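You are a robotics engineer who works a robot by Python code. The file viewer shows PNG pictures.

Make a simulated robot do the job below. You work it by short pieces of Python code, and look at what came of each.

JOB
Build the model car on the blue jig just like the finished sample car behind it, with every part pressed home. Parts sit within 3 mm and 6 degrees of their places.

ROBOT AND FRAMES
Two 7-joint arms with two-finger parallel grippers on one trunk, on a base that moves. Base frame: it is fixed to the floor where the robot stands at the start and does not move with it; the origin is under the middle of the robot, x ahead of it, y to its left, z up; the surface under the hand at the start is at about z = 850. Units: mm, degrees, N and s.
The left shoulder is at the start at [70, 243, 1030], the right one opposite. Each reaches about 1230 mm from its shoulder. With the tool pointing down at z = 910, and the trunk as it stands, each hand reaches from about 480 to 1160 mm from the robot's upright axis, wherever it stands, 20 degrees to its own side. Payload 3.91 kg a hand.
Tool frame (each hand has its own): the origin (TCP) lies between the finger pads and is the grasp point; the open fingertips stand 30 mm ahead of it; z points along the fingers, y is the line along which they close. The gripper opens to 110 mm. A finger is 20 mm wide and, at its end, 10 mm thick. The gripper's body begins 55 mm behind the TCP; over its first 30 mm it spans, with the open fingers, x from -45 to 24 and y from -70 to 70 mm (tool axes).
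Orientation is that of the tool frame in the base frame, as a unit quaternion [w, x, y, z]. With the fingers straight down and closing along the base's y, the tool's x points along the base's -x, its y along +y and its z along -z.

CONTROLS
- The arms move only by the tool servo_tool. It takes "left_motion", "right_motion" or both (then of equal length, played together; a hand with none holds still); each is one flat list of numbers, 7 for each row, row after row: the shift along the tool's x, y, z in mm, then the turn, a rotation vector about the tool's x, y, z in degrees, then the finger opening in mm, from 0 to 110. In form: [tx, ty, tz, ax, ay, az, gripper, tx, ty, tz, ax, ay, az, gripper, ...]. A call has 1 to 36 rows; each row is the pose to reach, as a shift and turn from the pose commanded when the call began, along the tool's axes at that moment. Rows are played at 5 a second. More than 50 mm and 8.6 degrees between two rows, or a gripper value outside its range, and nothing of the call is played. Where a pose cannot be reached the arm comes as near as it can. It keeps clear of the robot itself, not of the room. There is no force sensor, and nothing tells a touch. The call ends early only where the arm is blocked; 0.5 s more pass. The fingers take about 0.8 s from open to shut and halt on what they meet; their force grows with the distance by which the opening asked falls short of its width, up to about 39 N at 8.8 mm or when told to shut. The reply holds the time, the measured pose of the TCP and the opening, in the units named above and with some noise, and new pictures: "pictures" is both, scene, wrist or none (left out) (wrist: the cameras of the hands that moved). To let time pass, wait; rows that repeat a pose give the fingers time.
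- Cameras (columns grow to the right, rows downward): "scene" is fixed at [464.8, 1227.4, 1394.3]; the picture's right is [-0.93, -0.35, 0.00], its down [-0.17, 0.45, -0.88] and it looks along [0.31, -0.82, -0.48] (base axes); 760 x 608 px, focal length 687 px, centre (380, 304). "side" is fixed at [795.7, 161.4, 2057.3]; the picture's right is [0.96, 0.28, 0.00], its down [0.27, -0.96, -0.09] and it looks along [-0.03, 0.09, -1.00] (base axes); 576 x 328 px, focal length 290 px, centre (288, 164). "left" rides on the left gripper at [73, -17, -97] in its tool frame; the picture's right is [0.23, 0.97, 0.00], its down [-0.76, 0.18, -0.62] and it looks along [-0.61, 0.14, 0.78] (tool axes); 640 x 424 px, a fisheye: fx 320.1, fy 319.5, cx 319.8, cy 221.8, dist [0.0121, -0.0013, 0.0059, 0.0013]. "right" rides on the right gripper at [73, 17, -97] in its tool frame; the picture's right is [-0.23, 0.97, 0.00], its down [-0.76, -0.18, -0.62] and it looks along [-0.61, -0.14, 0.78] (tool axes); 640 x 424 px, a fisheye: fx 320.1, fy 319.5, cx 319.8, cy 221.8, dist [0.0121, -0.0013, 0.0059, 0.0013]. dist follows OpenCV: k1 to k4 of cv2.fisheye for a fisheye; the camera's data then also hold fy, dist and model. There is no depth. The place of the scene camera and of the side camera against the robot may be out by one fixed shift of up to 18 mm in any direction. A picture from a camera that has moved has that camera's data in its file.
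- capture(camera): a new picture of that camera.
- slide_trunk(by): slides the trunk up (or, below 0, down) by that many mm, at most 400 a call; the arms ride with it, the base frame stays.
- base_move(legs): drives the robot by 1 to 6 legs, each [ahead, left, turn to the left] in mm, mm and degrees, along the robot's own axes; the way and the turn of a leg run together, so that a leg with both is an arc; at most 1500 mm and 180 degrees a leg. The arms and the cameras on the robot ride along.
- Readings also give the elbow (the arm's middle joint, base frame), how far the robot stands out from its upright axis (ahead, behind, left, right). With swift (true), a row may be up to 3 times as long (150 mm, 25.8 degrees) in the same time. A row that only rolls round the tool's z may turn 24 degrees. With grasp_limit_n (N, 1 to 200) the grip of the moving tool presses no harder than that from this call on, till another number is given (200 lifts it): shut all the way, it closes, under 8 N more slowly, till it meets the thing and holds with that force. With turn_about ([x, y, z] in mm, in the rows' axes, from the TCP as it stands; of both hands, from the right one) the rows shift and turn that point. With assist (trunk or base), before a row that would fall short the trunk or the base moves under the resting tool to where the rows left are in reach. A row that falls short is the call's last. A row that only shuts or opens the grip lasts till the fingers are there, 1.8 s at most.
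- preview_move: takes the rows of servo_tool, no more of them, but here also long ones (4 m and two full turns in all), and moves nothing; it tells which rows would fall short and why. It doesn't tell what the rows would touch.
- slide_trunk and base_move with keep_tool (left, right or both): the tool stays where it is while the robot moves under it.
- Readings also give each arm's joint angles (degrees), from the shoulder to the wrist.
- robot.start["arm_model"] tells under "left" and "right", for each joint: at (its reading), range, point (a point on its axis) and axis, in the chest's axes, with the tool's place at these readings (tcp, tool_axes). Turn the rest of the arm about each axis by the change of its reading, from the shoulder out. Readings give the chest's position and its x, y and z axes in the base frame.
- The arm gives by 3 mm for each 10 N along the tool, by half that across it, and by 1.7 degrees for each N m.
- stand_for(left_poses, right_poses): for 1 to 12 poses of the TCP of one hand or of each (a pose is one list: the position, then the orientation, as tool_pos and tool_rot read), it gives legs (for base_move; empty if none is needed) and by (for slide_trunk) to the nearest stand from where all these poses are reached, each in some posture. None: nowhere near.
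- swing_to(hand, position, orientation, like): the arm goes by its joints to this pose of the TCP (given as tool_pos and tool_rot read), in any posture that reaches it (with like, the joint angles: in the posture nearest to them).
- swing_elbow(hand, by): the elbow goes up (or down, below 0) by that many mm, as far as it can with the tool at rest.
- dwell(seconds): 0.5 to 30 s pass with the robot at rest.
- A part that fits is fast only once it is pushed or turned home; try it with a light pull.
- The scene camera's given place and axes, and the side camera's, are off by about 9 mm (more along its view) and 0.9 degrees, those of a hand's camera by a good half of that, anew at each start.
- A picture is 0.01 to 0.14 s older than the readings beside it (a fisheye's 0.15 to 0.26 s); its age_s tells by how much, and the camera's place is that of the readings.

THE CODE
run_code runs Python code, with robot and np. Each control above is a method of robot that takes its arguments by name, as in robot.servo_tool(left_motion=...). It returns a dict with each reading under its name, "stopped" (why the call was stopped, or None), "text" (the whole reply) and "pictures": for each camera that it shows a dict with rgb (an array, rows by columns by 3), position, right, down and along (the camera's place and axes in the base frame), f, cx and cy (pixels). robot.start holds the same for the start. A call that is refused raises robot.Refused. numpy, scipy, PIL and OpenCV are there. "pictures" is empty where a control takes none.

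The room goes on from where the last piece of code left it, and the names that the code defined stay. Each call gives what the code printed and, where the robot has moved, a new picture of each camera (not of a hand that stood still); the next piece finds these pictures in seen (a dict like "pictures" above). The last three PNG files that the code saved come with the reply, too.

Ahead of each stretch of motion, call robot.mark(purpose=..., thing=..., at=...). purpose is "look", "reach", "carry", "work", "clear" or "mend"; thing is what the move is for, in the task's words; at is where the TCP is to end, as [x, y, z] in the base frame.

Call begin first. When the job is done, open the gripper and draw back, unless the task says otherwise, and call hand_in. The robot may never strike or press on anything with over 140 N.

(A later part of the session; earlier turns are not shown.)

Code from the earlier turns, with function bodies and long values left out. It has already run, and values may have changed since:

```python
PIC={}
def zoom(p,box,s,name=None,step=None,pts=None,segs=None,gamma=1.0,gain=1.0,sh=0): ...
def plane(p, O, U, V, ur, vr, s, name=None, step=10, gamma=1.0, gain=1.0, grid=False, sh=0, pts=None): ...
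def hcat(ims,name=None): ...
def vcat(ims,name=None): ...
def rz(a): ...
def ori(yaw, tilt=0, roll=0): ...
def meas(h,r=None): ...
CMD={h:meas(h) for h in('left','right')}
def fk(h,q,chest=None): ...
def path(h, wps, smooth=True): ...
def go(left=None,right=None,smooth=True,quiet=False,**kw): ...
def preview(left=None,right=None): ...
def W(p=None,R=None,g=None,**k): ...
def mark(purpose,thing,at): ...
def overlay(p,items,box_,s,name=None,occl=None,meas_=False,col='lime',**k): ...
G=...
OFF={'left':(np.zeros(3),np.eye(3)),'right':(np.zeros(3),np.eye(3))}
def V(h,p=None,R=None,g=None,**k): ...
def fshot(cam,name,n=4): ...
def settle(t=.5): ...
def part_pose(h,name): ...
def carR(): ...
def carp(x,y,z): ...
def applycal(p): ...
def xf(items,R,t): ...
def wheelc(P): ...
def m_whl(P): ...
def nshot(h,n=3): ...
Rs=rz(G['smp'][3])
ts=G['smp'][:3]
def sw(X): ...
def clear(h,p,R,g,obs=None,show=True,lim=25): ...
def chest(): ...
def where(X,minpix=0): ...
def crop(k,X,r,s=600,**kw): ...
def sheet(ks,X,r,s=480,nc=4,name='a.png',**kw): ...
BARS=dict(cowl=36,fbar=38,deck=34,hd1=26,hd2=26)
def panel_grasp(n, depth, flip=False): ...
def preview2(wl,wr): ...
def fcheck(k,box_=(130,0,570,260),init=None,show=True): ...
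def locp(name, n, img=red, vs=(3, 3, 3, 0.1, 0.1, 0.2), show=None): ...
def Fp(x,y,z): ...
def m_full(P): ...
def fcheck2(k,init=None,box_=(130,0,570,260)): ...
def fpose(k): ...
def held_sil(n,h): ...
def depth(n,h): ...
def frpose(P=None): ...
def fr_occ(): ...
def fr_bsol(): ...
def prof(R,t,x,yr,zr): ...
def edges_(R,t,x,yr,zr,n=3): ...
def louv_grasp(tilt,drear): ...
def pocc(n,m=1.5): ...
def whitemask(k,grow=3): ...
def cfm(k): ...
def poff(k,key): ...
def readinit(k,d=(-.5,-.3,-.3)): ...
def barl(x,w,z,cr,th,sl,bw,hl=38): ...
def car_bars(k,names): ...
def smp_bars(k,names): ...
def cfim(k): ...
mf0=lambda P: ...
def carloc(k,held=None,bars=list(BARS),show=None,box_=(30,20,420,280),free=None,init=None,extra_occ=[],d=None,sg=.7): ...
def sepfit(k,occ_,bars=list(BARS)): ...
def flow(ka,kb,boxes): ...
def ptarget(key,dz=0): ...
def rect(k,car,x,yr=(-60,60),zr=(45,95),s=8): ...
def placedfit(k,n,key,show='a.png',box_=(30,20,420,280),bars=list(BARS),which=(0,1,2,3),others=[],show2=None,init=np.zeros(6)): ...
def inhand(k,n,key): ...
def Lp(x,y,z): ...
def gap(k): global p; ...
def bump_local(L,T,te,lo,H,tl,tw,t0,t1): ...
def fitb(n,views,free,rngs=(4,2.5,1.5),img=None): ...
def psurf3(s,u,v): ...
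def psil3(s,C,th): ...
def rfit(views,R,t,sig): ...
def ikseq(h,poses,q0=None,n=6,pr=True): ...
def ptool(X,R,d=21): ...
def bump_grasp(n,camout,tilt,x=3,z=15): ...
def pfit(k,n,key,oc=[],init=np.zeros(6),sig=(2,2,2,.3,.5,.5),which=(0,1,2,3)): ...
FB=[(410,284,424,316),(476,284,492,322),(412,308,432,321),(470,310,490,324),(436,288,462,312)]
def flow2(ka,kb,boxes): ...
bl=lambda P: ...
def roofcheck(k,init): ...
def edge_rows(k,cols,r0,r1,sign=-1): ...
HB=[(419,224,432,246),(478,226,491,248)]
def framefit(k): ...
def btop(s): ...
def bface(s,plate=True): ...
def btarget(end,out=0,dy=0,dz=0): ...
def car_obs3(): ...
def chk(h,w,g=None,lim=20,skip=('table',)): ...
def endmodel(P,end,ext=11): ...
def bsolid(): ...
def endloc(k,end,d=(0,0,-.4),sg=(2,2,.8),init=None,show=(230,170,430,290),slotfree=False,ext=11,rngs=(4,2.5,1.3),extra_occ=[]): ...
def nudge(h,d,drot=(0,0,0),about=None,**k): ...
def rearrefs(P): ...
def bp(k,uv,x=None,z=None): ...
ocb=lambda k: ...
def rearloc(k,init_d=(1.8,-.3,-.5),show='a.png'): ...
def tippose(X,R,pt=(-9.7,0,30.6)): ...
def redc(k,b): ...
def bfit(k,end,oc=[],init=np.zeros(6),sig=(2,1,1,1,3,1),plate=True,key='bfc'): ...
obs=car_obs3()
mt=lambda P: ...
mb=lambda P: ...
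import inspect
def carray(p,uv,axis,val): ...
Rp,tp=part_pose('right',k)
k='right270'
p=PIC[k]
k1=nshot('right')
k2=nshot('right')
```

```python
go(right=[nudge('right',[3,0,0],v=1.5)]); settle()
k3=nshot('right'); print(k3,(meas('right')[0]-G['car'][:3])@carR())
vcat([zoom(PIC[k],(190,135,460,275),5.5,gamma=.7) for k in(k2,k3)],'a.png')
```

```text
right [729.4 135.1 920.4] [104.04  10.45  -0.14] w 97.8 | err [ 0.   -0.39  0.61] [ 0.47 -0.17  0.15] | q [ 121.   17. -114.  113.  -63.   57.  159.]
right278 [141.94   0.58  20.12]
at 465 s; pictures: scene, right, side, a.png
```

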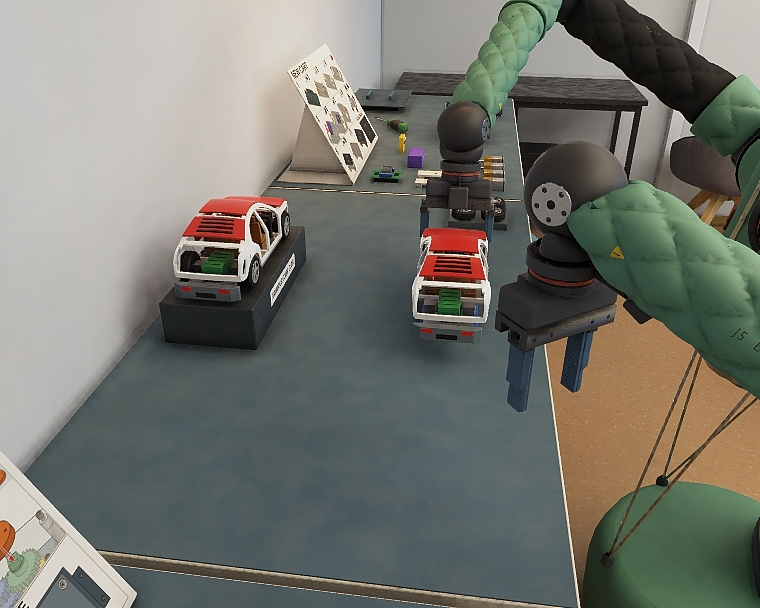

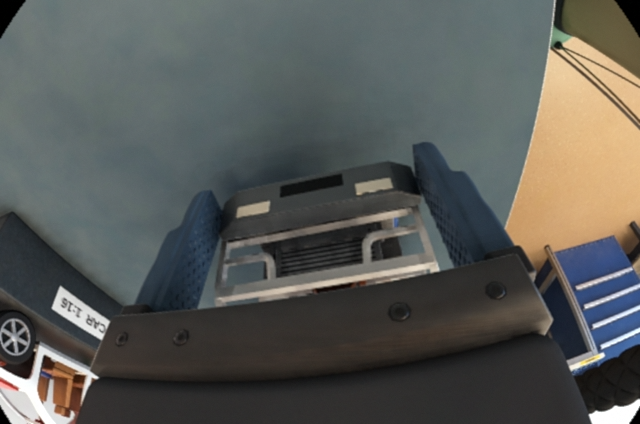

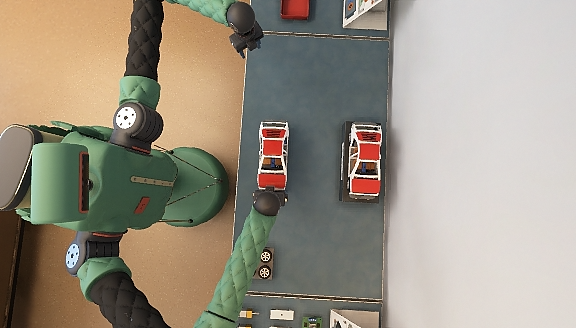

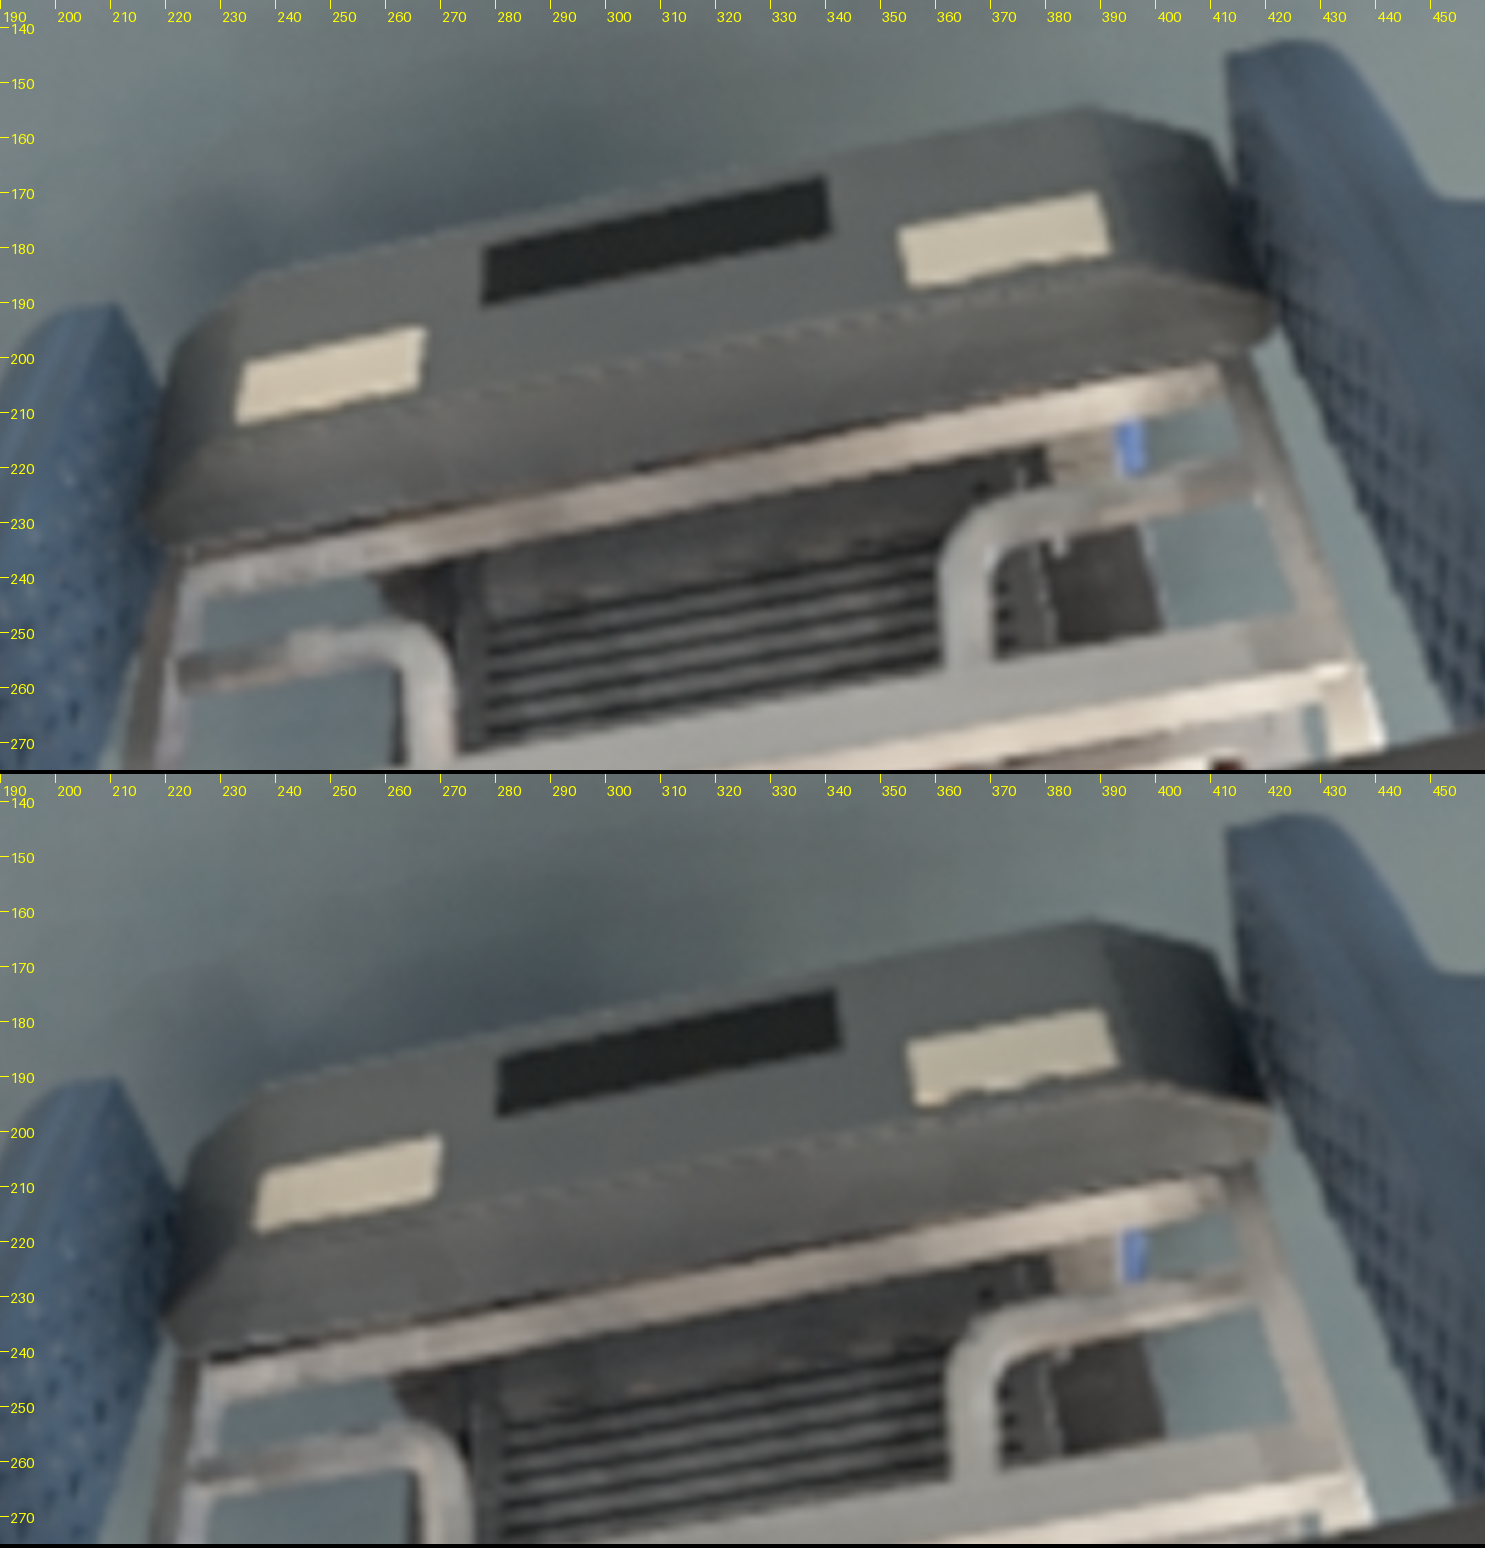

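```python
print(G['whl'],wheelc(G)); print(BARS.keys())
```

```text
[ 753.44 -143.9    13.25   30.73  880.79   17.24] [array([ 730.57, -180.86,  880.79]), array([ 716.48, -121.03,  880.79]), array([ 790.4 , -166.77,  880.79]), array([ 776.31, -106.94,  880.79])]
dict_keys(['cowl', 'fbar', 'deck', 'hd1', 'hd2'])
at 465 s; pictures: none, as the robot has not moved
```

```python
print(where([753,-144,881])[:12])
for X in [(89.3,37.8,4.8),(89.3,-37.8,4.8),(-94.6,37.8,4.8),(-94.6,-37.8,4.8)]:
    n=carR()@[0,np.sign(X[1]),0]; w=carp(*X); L=[]
    for d,k,uv,pos in where(w):
        v=pos-w; v=v/np.linalg.norm(v)
        if v@n>.35: L.append((round(d/(v@n),2),k))
    print(X,sorted(L)[:10])
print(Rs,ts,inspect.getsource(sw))
ks=[a[1] for a in where([753,-144,881])[:6]]
sheet(ks,[753,-144,872],85,s=560,nc=3,gamma=.6)
```

```text
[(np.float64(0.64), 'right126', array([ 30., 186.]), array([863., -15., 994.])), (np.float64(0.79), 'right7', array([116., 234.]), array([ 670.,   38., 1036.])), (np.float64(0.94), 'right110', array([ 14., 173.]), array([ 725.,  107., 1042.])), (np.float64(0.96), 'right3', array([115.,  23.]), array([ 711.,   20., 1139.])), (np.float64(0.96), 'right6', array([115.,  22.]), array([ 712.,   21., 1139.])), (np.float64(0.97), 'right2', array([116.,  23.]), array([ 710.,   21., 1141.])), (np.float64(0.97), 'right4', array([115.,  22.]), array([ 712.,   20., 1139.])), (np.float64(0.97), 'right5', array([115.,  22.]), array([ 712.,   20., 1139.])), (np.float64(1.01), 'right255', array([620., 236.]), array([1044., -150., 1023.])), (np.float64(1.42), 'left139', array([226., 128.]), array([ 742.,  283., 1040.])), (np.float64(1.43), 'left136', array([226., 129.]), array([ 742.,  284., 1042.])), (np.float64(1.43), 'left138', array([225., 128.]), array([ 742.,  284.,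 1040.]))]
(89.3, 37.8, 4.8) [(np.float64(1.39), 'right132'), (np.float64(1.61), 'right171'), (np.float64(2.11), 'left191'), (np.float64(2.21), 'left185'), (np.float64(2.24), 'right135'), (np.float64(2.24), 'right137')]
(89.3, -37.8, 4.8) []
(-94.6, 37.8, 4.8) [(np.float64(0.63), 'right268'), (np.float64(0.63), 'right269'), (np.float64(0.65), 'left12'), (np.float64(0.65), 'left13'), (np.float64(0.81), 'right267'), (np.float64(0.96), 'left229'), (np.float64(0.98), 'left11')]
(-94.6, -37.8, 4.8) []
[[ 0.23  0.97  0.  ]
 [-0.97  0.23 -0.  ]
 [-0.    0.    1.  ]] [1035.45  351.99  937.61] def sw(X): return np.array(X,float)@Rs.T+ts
at 465 s; pictures: a.png
```

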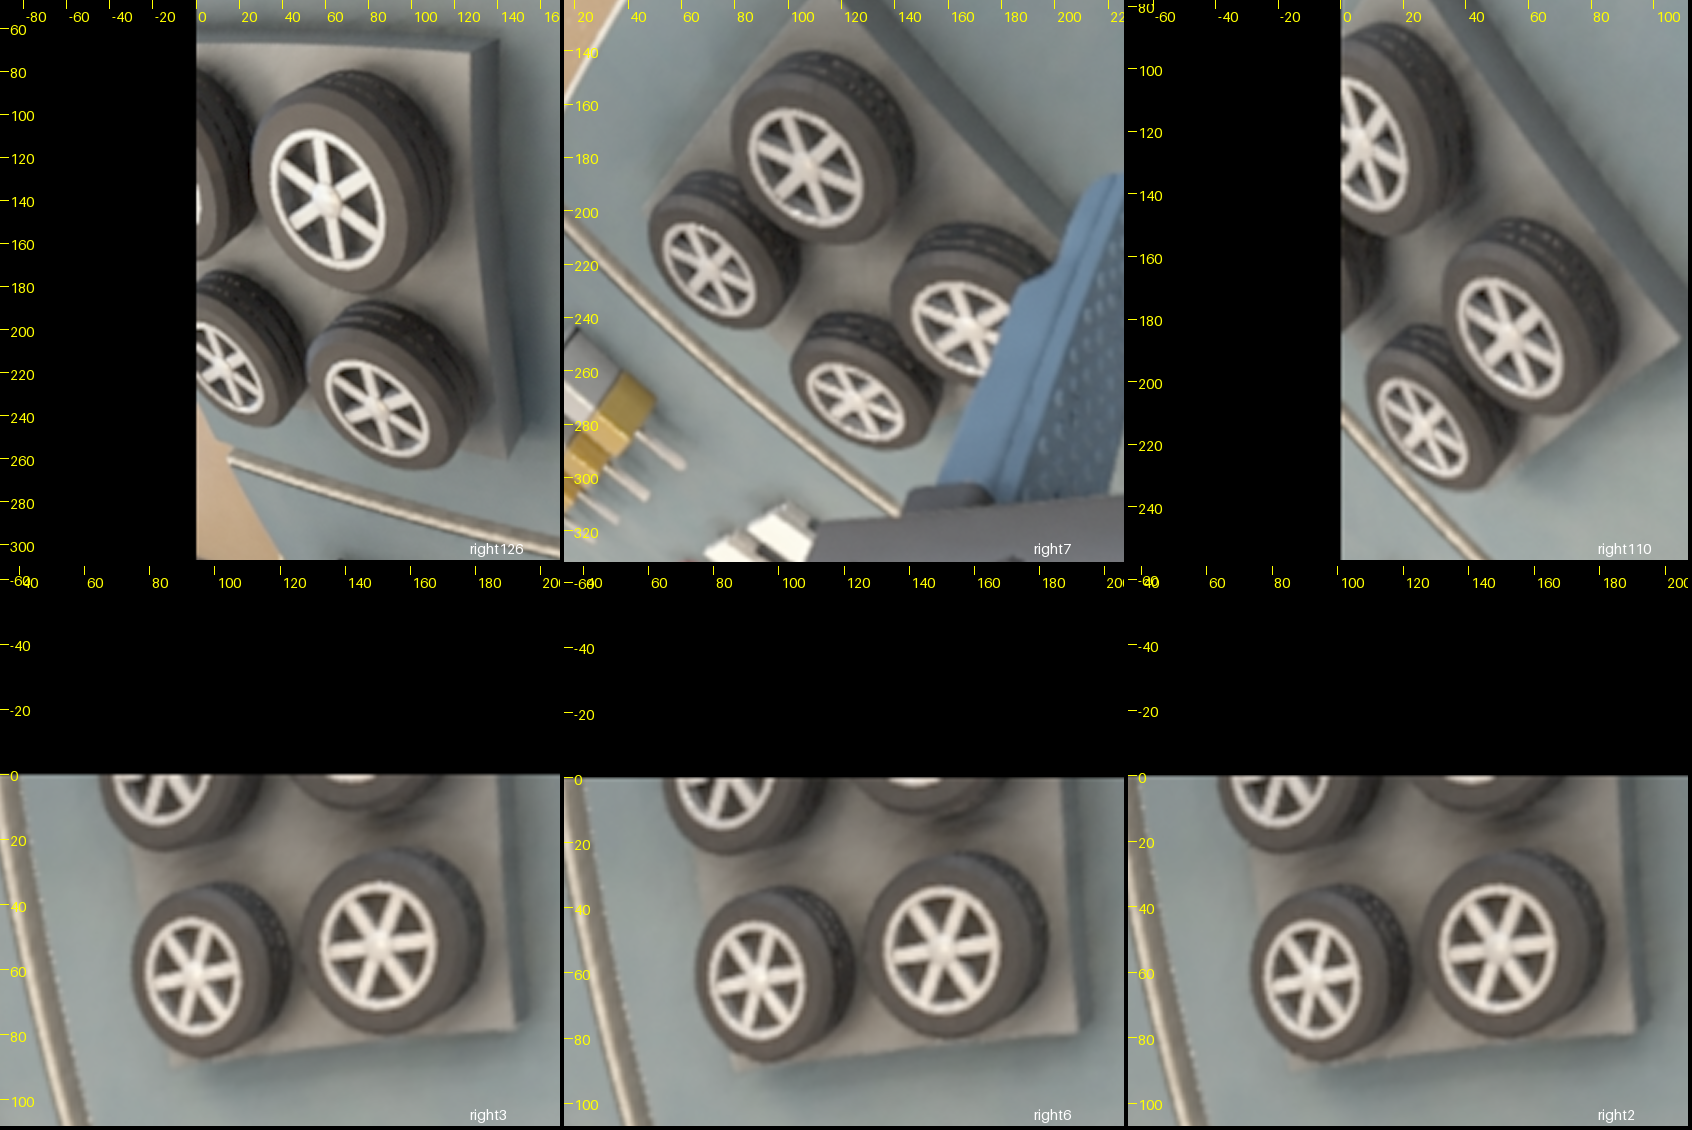

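```python
L=[]
for X in [(89.3,-57,4.8),(-94.6,-57,4.8)]:
    w=sw(X); n=Rs@[0,-1,0]; l=[]
    for d,k,uv,pos in where(w):
        v=pos-w; v=v/np.linalg.norm(v)
        if v@n>.3: l.append((round(d/(v@n)**.5,2),k))
    l=sorted(l)[:8]; print(X,l); L.append((w,[a[1] for a in l[:3]]))
ims=[hcat([crop(k,w,50,s=520,gamma=.6) for k in ks]) for w,ks in L]
ims.append(hcat([crop(k,carp(-94.6,45,4.8),55,s=520,gamma=.6) for k in['right268','left12','right267']]))
vcat(ims,'a.png')
```

```text
(89.3, -57, 4.8) [(np.float64(1.03), 'left134'), (np.float64(1.06), 'left11'), (np.float64(1.55), 'left129'), (np.float64(2.44), 'right0'), (np.float64(2.92), 'left0'), (np.float64(3.13), 'left1')]
(-94.6, -57, 4.8) [(np.float64(0.59), 'right267'), (np.float64(1.07), 'leftA'), (np.float64(1.07), 'leftAu'), (np.float64(2.2), 'left0'), (np.float64(2.22), 'left1')]
at 465 s; pictures: a.png
```

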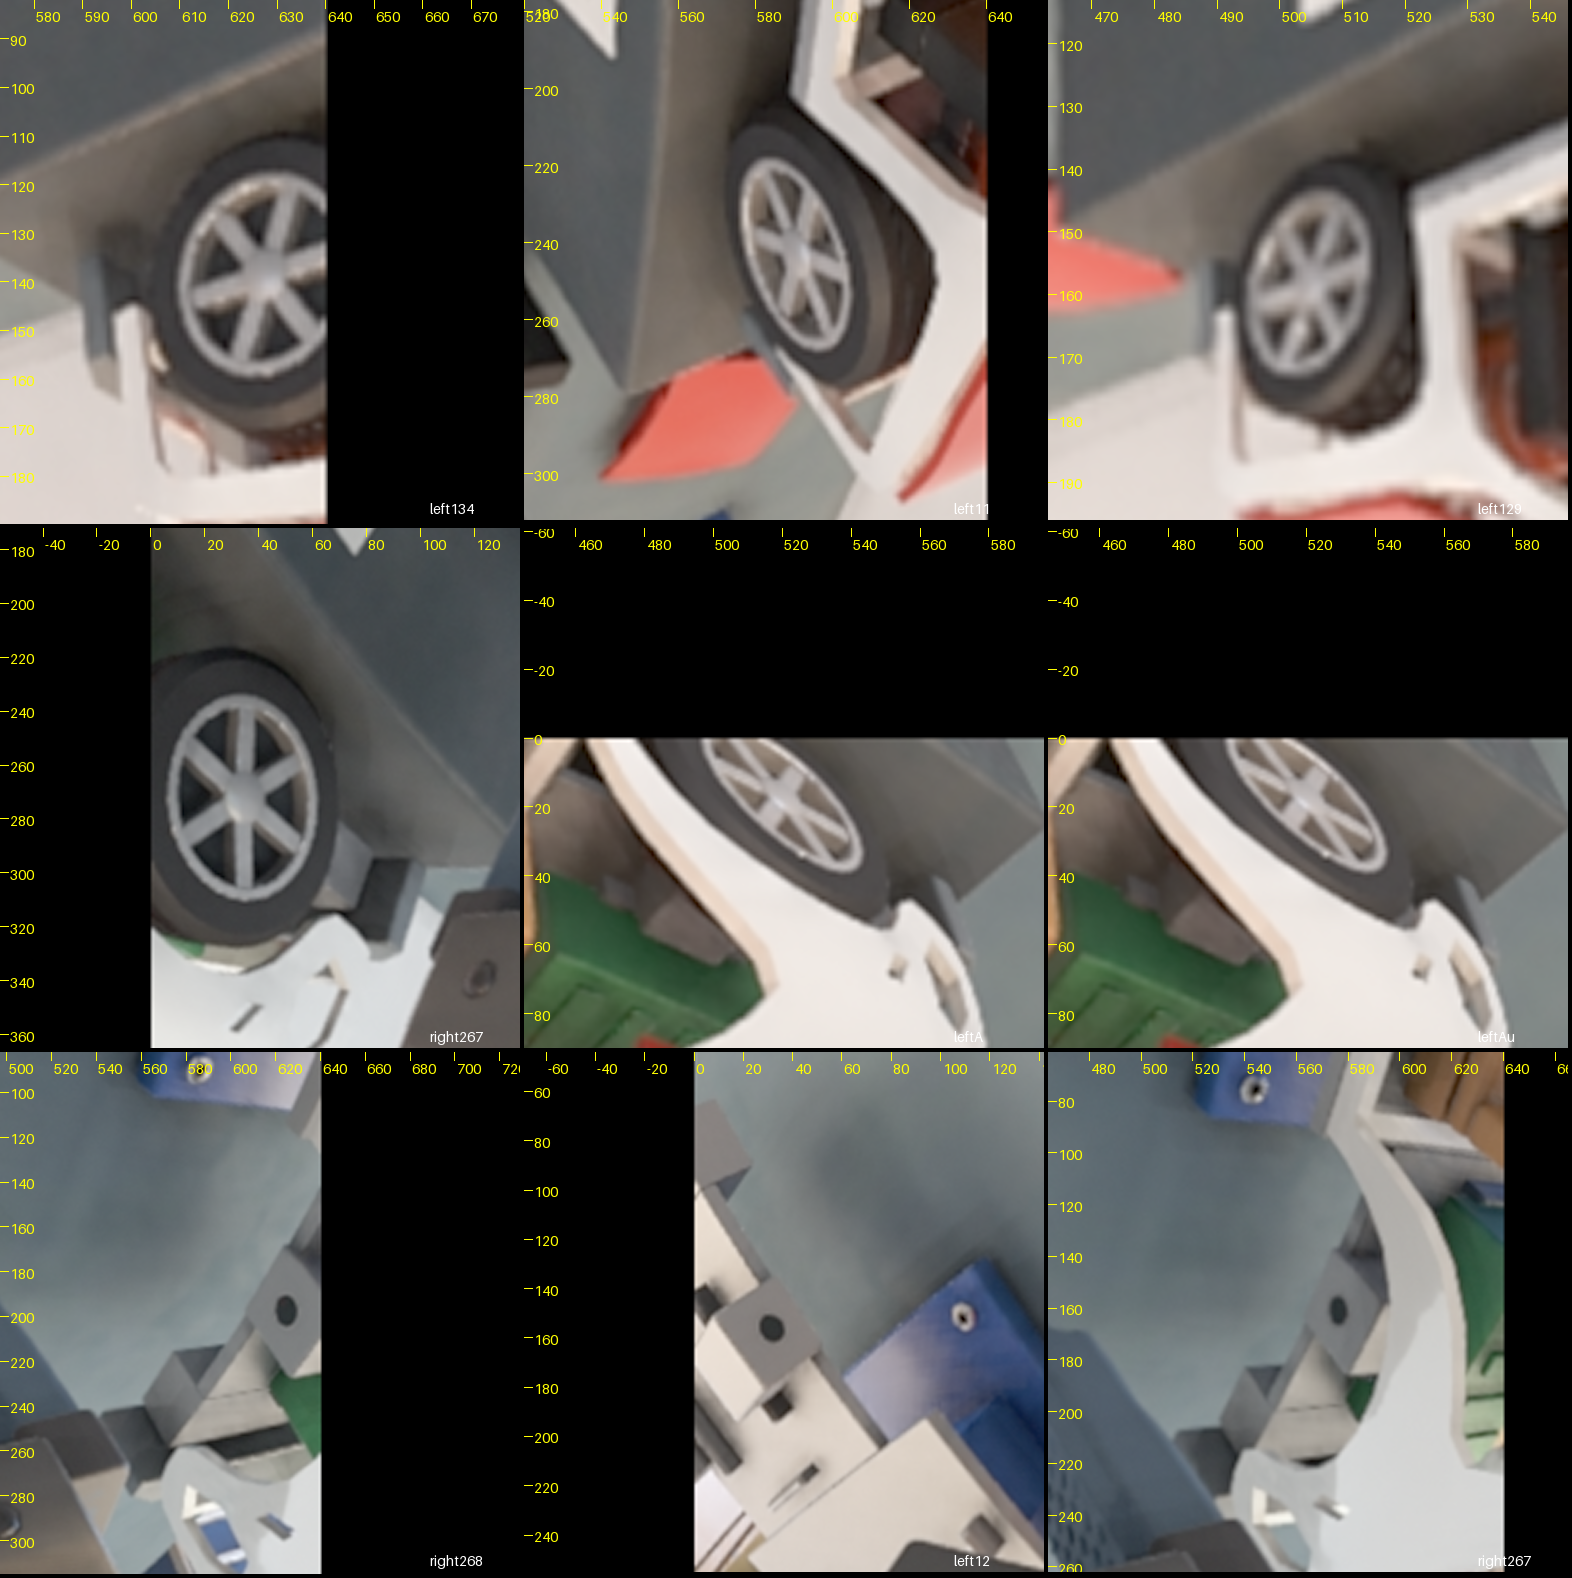

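```python
def sidepl(k,y,xr,zr,s,smp=False,**kw):
    R,t=(Rs,ts) if smp else (carR(),G['car'][:3])
    return plane(PIC[k],t+R@[0,y,0],R[:,0],R[:,2],xr,zr,s,**kw)
vcat([hcat([sidepl('right267',55,(-155,-40),(-30,60),6.5,gamma=.7),sidepl('right267',-55,(-155,-40),(-30,60),6.5,smp=True,gamma=.7)]),
      hcat([sidepl('left11',-55,(30,145),(-30,60),6.5,smp=True,gamma=.7),sidepl('left129',-55,(30,145),(-30,60),6.5,smp=True,gamma=.7)])],'a.png')
```

```text
at 465 s; pictures: a.png
```

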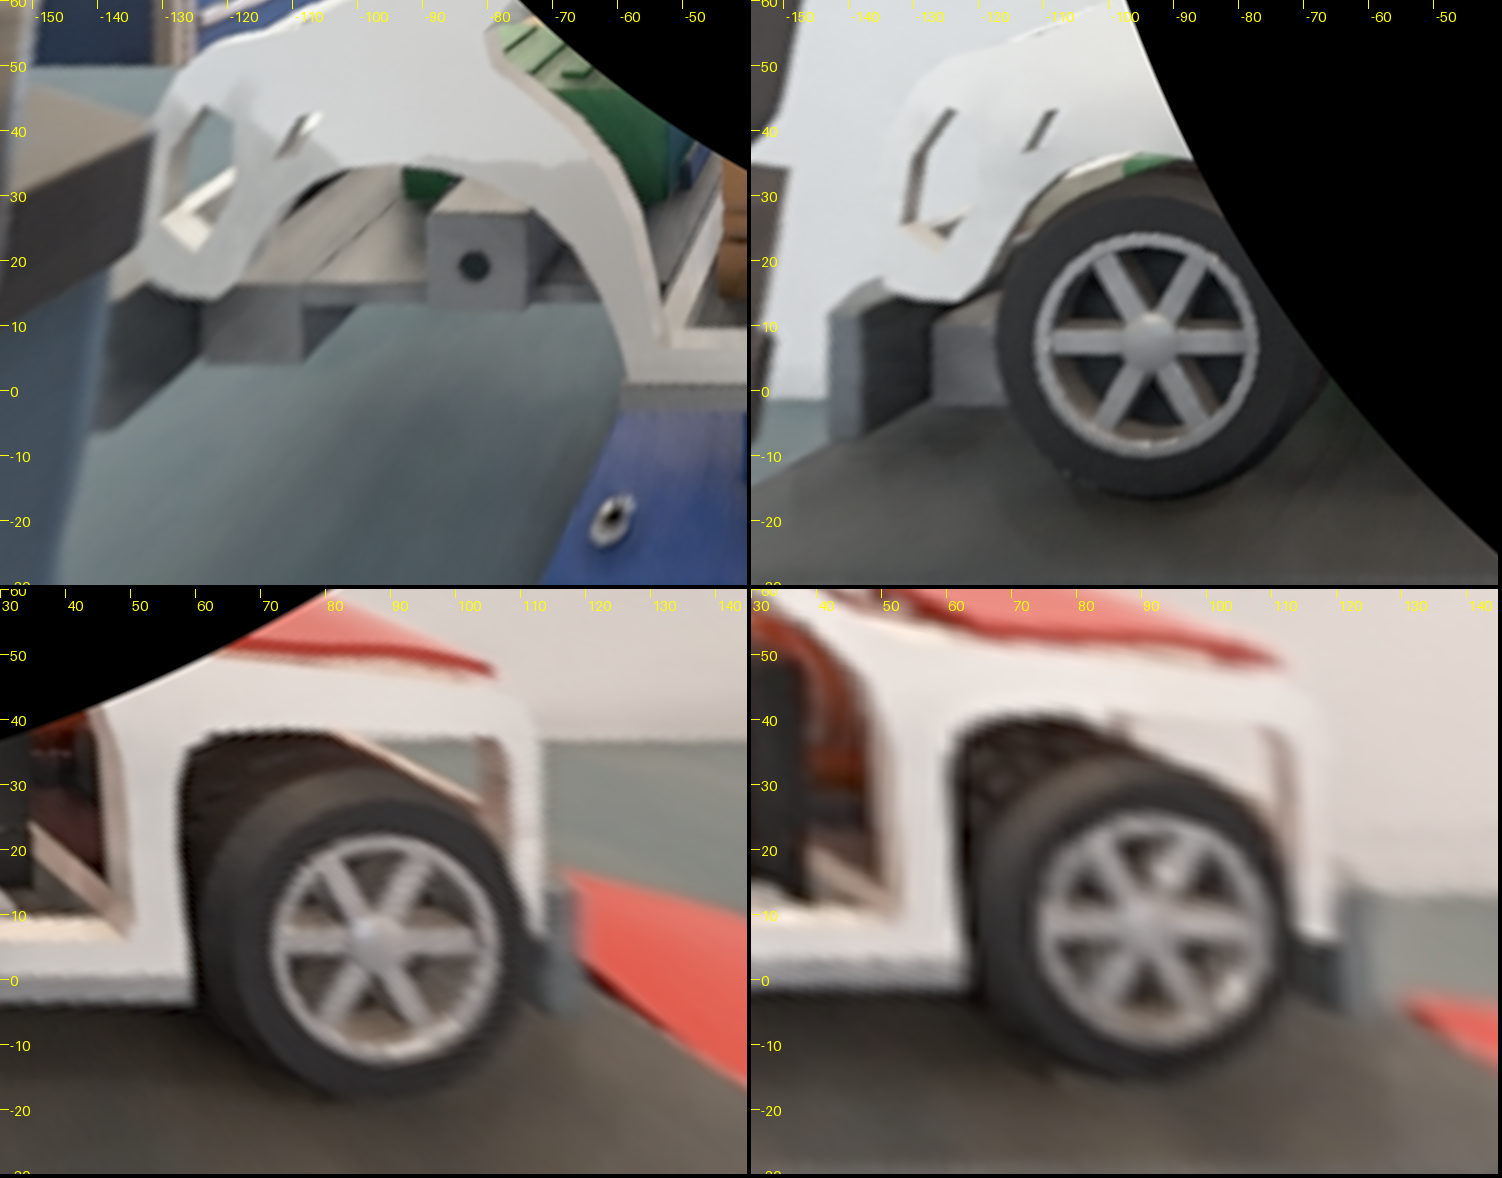

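```python
print(G['chs'])
print([np.round(j['range']) for j in robot.start['arm_model']['right']['joints']] if 'joints' in robot.start['arm_model']['right'] else robot.start['arm_model']['right'])
KT=np.array([-10,0,31.4])
def wpick(c,h,tau=30,d=8,s=2,up=0,back=0):
    R=ori(h+180,-(90-tau)); u=rz(h)[:,0]; X=np.array(c)+u*s+[0,0,-d+up]-R[:,2]*back; return X-R@KT,R
HOLE={'FF':(89.3,1),'FR':(-94.6,1),'NF':(89.3,-1),'NR':(-94.6,-1)}
def wtarget(n,yo,dx=0,dz=0):
    x,sg=HOLE[n]; nn=carR()@[0,sg,0]; dn=carR()@[0,0,-1]; return np.c_[dn,np.cross(nn,dn),nn],carp(x+dx,sg*yo,4.8+dz)
def wheld(tau=30,d=8,s=2):
    p,R=wpick([0,0,0],0,tau,d,s); return R.T,-R.T@p
def wplace(n,yo,H):
    Rp,tp=wtarget(n,yo); Rt=Rp@H[0].T; return tp-Rt@H[1],Rt
WC=wheelc(G)
for tau in(30,):
  H=wheld(tau); print(H)
  for h in(58.25,-31.75):
    for n in HOLE:
        print('---',tau,h,n)
        q=ikseq('right',[((745,100,980),ori(110,5)),((745,0,980),ori(170,-20)),wpick(WC[1],h,tau,up=30),],pr=False,n=10)
        q=ikseq('right',[wpick(WC[1],h,tau)],q)
        pl=wplace(n,90,H)
        q=ikseq('right',[(pl[0]+[0,-80,90],pl[1]),pl,wplace(n,57,H)],q,n=12)
        clear('right',*wplace(n,90,H),50,obs,lim=40); clear('right',*wplace(n,64,H),50,obs,lim=25)
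```

```text
[ 60.71  55.39  35.88  14.39 126.48  89.18   8.8   37.74  20.09  13.78  35.45  12.06   4.22   3.8  108.9  144.95  94.49 127.84  -0.81]
{'at': [105.24, 26.57, -74.09, 70.41, -84.27, 115.36, -132.97], 'range': [[-66.0, 170.0], [-23.0, 147.0], [-147.0, 147.0], [2.0, 144.0], [-164.0, 164.0], [-115.0, 115.0], [-172.0, 172.0]], 'point': [[60.4, -159.1, 0.8], [60.4, -245.7, 0.5], [200.1, -318.4, 39.8], [538.5, -456.1, 145.5], [661.6, -377.2, 219.8], [868.1, -153.5, 370.0], [869.1, -153.3, 315.0]], 'axis': [[0.0, -1.0, -0.0031], [0.2718, 0.003, -0.9623], [0.8607, -0.448, 0.2417], [-0.3794, -0.2481, 0.8914], [0.6083, 0.659, 0.4423], [-0.7315, 0.6818, -0.0096], [0.0177, 0.0049, -0.9998]], 'slides': [False, False, False, False, False, False, False], 'tcp': [871.4, -152.6, 180.0], 'tool_axes': [[-0.9998, 0.0002, -0.0177], [0.0001, 1.0, 0.0049], [0.0177, 0.0049, -0.9998]]}
(array([[ 0.5 , -0.  ,  0.87],
       [-0.  , -1.  ,  0.  ],
       [ 0.87, -0.  , -0.5 ]]), array([-4.07,  0.  , 25.67]))
--- 30 58.25 FF
right [ 706. -138.  897.] [-122.  -60.    0.] q [  45.   63.  -45.  140. -111.   47.   12.] err 0.0 0.0
right [ 820.  131. 1015.] [-166.   30.    0.] q [ 115.    9. -109.   82.  -39.   98.   53.] err 0.0 0.0
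right [820. 211. 925.] [-166.   30.    0.] q [ 106.    2. -107.   77.  -45.   96.   56.] err 0.0 0.0
right [788. 203. 925.] [-166.   30.    0.] q [ 107.    4. -106.   82.  -45.   93.   59.] err 0.0 0.0
right [820. 211. 925.] [-166.22   29.97    0.03] [(25.5, 'fing', 'c_low'), (29.0, 'fing', 'c_deck'), (33.3, 'fing', 'c_l1'), (34.1, 'cam', 'smp_mid'), (38.4, 'cam', 'smp_low')]
right [794. 205. 925.] [-166.22   29.97    0.03] [(-0.5, 'fing', 'c_low'), (3.0, 'fing', 'c_deck'), (11.1, 'fing', 'c_l1'), (20.2, 'fing', 'c_ch')]
--- 30 58.25 FR
right [ 706. -138.  897.] [-122.  -60.    0.] q [  45.   63.  -45.  140. -111.   47.   12.] err 0.0 0.0
right [ 776.  310. 1015.] [-166.   30.    0.] q [ 111.   -7. -103.   70.  -39.   99.   60.] err 0.0 0.0
right [776. 390. 925.] [-166.   30.    0.] q [ 102.  -16. -101.   59.  -46.   99.   60.] err 0.0 0.0
right [744. 382. 925.] [-166.   30.    0.] q [ 103.  -14. -101.   66.  -46.   96.   64.] err 0.0 0.0
right [776. 390. 925.] [-166.22   29.97    0.03] [(25.5, 'fing', 'c_low'), (29.0, 'fing', 'c_deck'), (32.0, 'fing', 'c_l1'), (35.0, 'fing', 'c_l2'), (35.6, 'cam', 'smp_mid'), (36.4, 'fing', 'rb'), (39.0, 'fing', 'c_roof'), (39.6, 'cam', 'smp_top'), (39.8, 'cam', 'smp_low')]
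right [750. 384. 925.] [-166.22   29.97    0.03] [(-0.5, 'fing', 'c_low'), (3.0, 'fing', 'c_deck'), (6.0, 'fing', 'c_l1'), (9.0, 'fing', 'c_l2'), (13.0, 'fing', 'c_roof'), (16.9, 'fing', 'rb'), (20.2, 'fing', 'c_ch')]
--- 30 58.25 NF
right [ 706. -138.  897.] [-122.  -60.    0.] q [  45.   63.  -45.  140. -111.   47.   12.] err 0.0 0.0
right [ 613.   81. 1015.] [14. 30. -0.] q [122.  23. -97. 135. -95.  78. -79.] err 0.0 0.0
right [613. 161. 925.] [14. 30. -0.] q [ 116.   11. -102.  131. -104.   77.  -70.] err 0.0 0.0
right [645. 168. 925.] [14. 30. -0.] q [ 115.   11. -102.  127. -105.   76.  -74.] err 0.0 0.0
right [613. 161. 925.] [13.81 30.03 -0.03] [(25.5, 'fing', 'c_low'), (29.0, 'fing', 'c_deck'), (33.3, 'fing', 'c_l1')]
right [638. 167. 925.] [13.81 30.03 -0.03] [(-0.5, 'fing', 'c_low'), (3.0, 'fing', 'c_deck'), (11.1, 'fing', 'c_l1'), (20.2, 'fing', 'c_ch')]
--- 30 58.25 NR
right [ 706. -138.  897.] [-122.  -60.    0.] q [  45.   63.  -45.  140. -111.   47.   12.] err 0.0 0.0
right [ 569.  259. 1015.] [14. 30. -0.] q [125.   1. -95. 122. -91.  77. -71.] err 0.0 0.0
right [569. 339. 925.] [14. 30. -0.] q [ 116.  -10.  -98.  114. -100.   78.  -67.] err 0.0 0.0
right [601. 347. 925.] [14. 30. -0.] q [ 115.   -9.  -99.  111. -101.   78.  -71.] err 0.0 0.0
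right [569. 339. 925.] [13.81 30.03 -0.03] [(25.5, 'fing', 'c_low'), (29.0, 'fing', 'c_deck'), (32.0, 'fing', 'c_l1'), (35.0, 'fing', 'c_l2'), (36.4, 'fing', 'rb'), (39.0, 'fing', 'c_roof')]
right [594. 345. 925.] [13.81 30.03 -0.03] [(-0.5, 'fing', 'c_low'), (3.0, 'fing', 'c_deck'), (6.0, 'fing', 'c_l1'), (9.0, 'fing', 'c_l2'), (13.0, 'fing', 'c_roof'), (16.9, 'fing', 'rb'), (20.2, 'fing', 'c_ch')]
--- 30 -31.75 FF
right [ 699. -110.  897.] [148. -60.   0.] q [ 123.   22. -127.  140. -122.  102.  147.] err 0.0 0.0
right [ 820.  131. 1015.] [-166.   30.    0.] q [ 115.    9. -109.   82.  -39.   98.   53.] err 0.0 0.0
right [820. 211. 925.] [-166.   30.    0.] q [ 106.    2. -107.   77.  -45.   96.   56.] err 0.0 0.0
right [788. 203. 925.] [-166.   30.    0.] q [ 107.    4. -106.   82.  -45.   93.   59.] err 0.0 0.0
right [820. 211. 925.] [-166.22   29.97    0.03] [(25.5, 'fing', 'c_low'), (29.0, 'fing', 'c_deck'), (33.3, 'fing', 'c_l1'), (34.1, 'cam', 'smp_mid'), (38.4, 'cam', 'smp_low')]
right [794. 205. 925.] [-166.22   29.97    0.03] [(-0.5, 'fing', 'c_low'), (3.0, 'fing', 'c_deck'), (11.1, 'fing', 'c_l1'), (20.2, 'fing', 'c_ch')]
--- 30 -31.75 FR
right [ 699. -110.  897.] [148. -60.   0.] q [ 123.   22. -127.  140. -122.  102.  147.] err 0.0 0.0
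right [ 776.  310. 1015.] [-166.   30.    0.] q [ 111.   -7. -103.   70.  -39.   99.   60.] err 0.0 0.0
right [776. 390. 925.] [-166.   30.    0.] q [ 102.  -16. -101.   59.  -46.   99.   60.] err 0.0 0.0
right [744. 382. 925.] [-166.   30.    0.] q [ 103.  -14. -101.   66.  -46.   96.   64.] err 0.0 0.0
right [776. 390. 925.] [-166.22   29.97    0.03] [(25.5, 'fing', 'c_low'), (29.0, 'fing', 'c_deck'), (32.0, 'fing', 'c_l1'), (35.0, 'fing', 'c_l2'), (35.6, 'cam', 'smp_mid'), (36.4, 'fing', 'rb'), (39.0, 'fing', 'c_roof'), (39.6, 'cam', 'smp_top'), (39.8, 'cam', 'smp_low')]
right [750. 384. 925.] [-166.22   29.97    0.03] [(-0.5, 'fing', 'c_low'), (3.0, 'fing', 'c_deck'), (6.0, 'fing', 'c_l1'), (9.0, 'fing', 'c_l2'), (13.0, 'fing', 'c_roof'), (16.9, 'fing', 'rb'), (20.2, 'fing', 'c_ch')]
--- 30 -31.75 NF
right [ 699. -110.  897.] [148. -60.   0.] q [ 123.   22. -127.  140. -122.  102.  147.] err 0.0 0.0
right [ 613.   81. 1015.] [14. 30. -0.] q [  23.  -22.  -21.  144. -164.  115.  172.] err 50.3 46.0
right [613. 161. 925.] [14. 30. -0.] q [  15.  -23.  -27.  138. -164.  115.  172.] err 39.7 44.9
right [645. 168. 925.] [14. 30. -0.] q [  18.  -23.  -26.  134. -164.  115.  172.] err 37.0 43.8
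right [613. 161. 925.] [13.81 30.03 -0.03] [(25.5, 'fing', 'c_low'), (29.0, 'fing', 'c_deck'), (33.3, 'fing', 'c_l1')]
right [638. 167. 925.] [13.81 30.03 -0.03] [(-0.5, 'fing', 'c_low'), (3.0, 'fing', 'c_deck'), (11.1, 'fing', 'c_l1'), (20.2, 'fing', 'c_ch')]
--- 30 -31.75 NR
right [ 699. -110.  897.] [148. -60.   0.] q [ 123.   22. -127.  140. -122.  102.  147.] err 0.0 0.0
right [ 569.  259. 1015.] [14. 30. -0.] q [  28.  -23.  -39.  133. -164.  115.  172.] err 60.3 56.7
right [569. 339. 925.] [14. 30. -0.] q [  22.  -23.  -44.  125. -164.  111.  172.] err 56.7 57.3
right [601. 347. 925.] [14. 30. -0.] q [  25.  -23.  -43.  121. -164.  111.  172.] err 54.2 56.0
right [569. 339. 925.] [13.81 30.03 -0.03] [(25.5, 'fing', 'c_low'), (29.0, 'fing', 'c_deck'), (32.0, 'fing', 'c_l1'), (35.0, 'fing', 'c_l2'), (36.4, 'fing', 'rb'), (39.0, 'fing', 'c_roof')]
right [594. 345. 925.] [13.81 30.03 -0.03] [(-0.5, 'fing', 'c_low'), (3.0, 'fing', 'c_deck'), (6.0, 'fing', 'c_l1'), (9.0, 'fing', 'c_l2'), (13.0, 'fing', 'c_roof'), (16.9, 'fing', 'rb'), (20.2, 'fing', 'c_ch')]
at 465 s; pictures: none, as the robot has not moved
```

```python
p0,R0=CMD['right']
OFF['right']=(np.array([1.0,1.0,-1.5]),np.eye(3))
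pP,RP=wpick(WC[0],58.25,up=18)
wr=[W(g=108,n=3),W(p0+carR()@[22,0,14],v=16),
    W((752,20,985),ori(135,-8),g=80),
    V('right',pP+[5,20,50],ori(228,-54),g=60),
    V('right',pP,RP,g=58,v=20,w=5)]
print(len(path('right',wr))); chk('right',wr,lim=20); preview(right=wr)
q=ikseq('right',[(w['p'],w.get('R',R0)) for w in wr[1:]],n=10); print(fk('right',q,chest())[2].round())
```

```text
26
right [729. 135. 920.] [(0.3, 'fing', 'c_ch'), (0.7, 'fing', 'c_low')]
right [729. 135. 920.] [(0.2, 'fing', 'c_ch'), (0.7, 'fing', 'c_low')]
right [729. 135. 920.] [(0.7, 'fing', 'c_low'), (8.3, 'fing', 'c_ch')]
right [731. 129. 924.] [(6.3, 'fing', 'c_low'), (18.7, 'fing', 'c_ch')]
right [ 722. -193.  923.] [(18.5, 'fing', 'tray')]
right [ 721. -197.  914.] [(9.8, 'fing', 'tray')]
right every row is in reach
right [735. 114. 934.] [104.  10.   0.] q [ 119.   19. -112.  112.  -63.   61.  158.] err 0.0 0.0
right [752.  20. 985.] [135.  -8.   0.] q [ 119.   26. -106.  115.  -73.   82.  129.] err 0.0 0.0
right [ 726. -177.  964.] [-132.  -54.    0.] q [  68.   69.  -59.  139. -108.   52.   26.] err 0.0 0.0
right [ 721. -197.  914.] [-122.  -60.    0.] q [ 52.  73. -51. 137. -98.  39.   3.] err 0.0 0.0
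[[ 193. -153. 1031.]
 [ 193. -240. 1031.]
 [ 232. -394. 1001.]
 [ 357. -747.  933.]
 [ 468. -628.  955.]
 [ 634. -337. 1009.]
 [ 659. -296.  981.]]
at 465 s; pictures: scene, side
```

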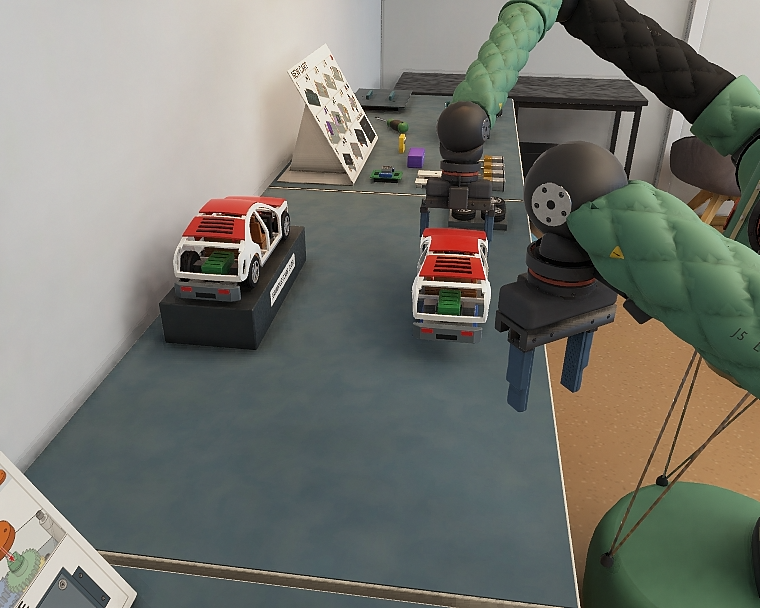

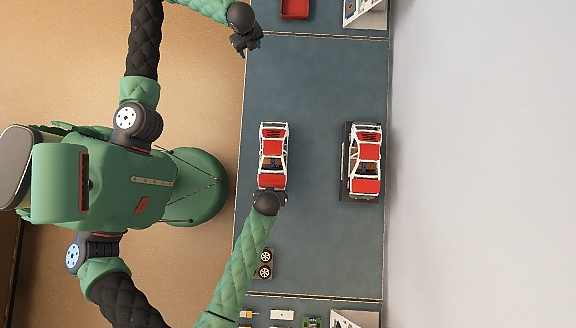

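```python
mark('clear','front bumper',wr[1]['p'])
go(right=wr[:2],smooth=False,quiet=True)
mark('reach','wheel',pP)
go(right=wr[2:],grasp_limit_n=200); settle()
k=nshot('right'); print(k); kw0=k
fshot('scene','scene70',6); flow2('scene66','scene70',FB)
p=PIC[k]; G['v_'+k]=readinit(k,(0,0,-.4)); applycal(p)
overlay(p,m_whl(G),(140,20,540,320),1500,'a.png',gamma=.7,occl=[])
```

```text
right [ 720.6 -199.2  915.8] [-121.72  -59.88    0.01] w 58.6 | err [-0.34 -2.17  2.15] [-0.11  0.06  0.02] | q [ 120.   74. -124.  138.  -97.   21.    9.]
right279
(410, 284) [0.43 0.34] 0.975
(476, 284) [0.42 0.25] 0.977
(412, 308) [0.26 0.43] 0.967
(470, 310) [0.39 0.36] 0.966
(436, 288) [-0.04  0.15] 0.98
at 472 s; pictures: scene, right, side, a.png
```

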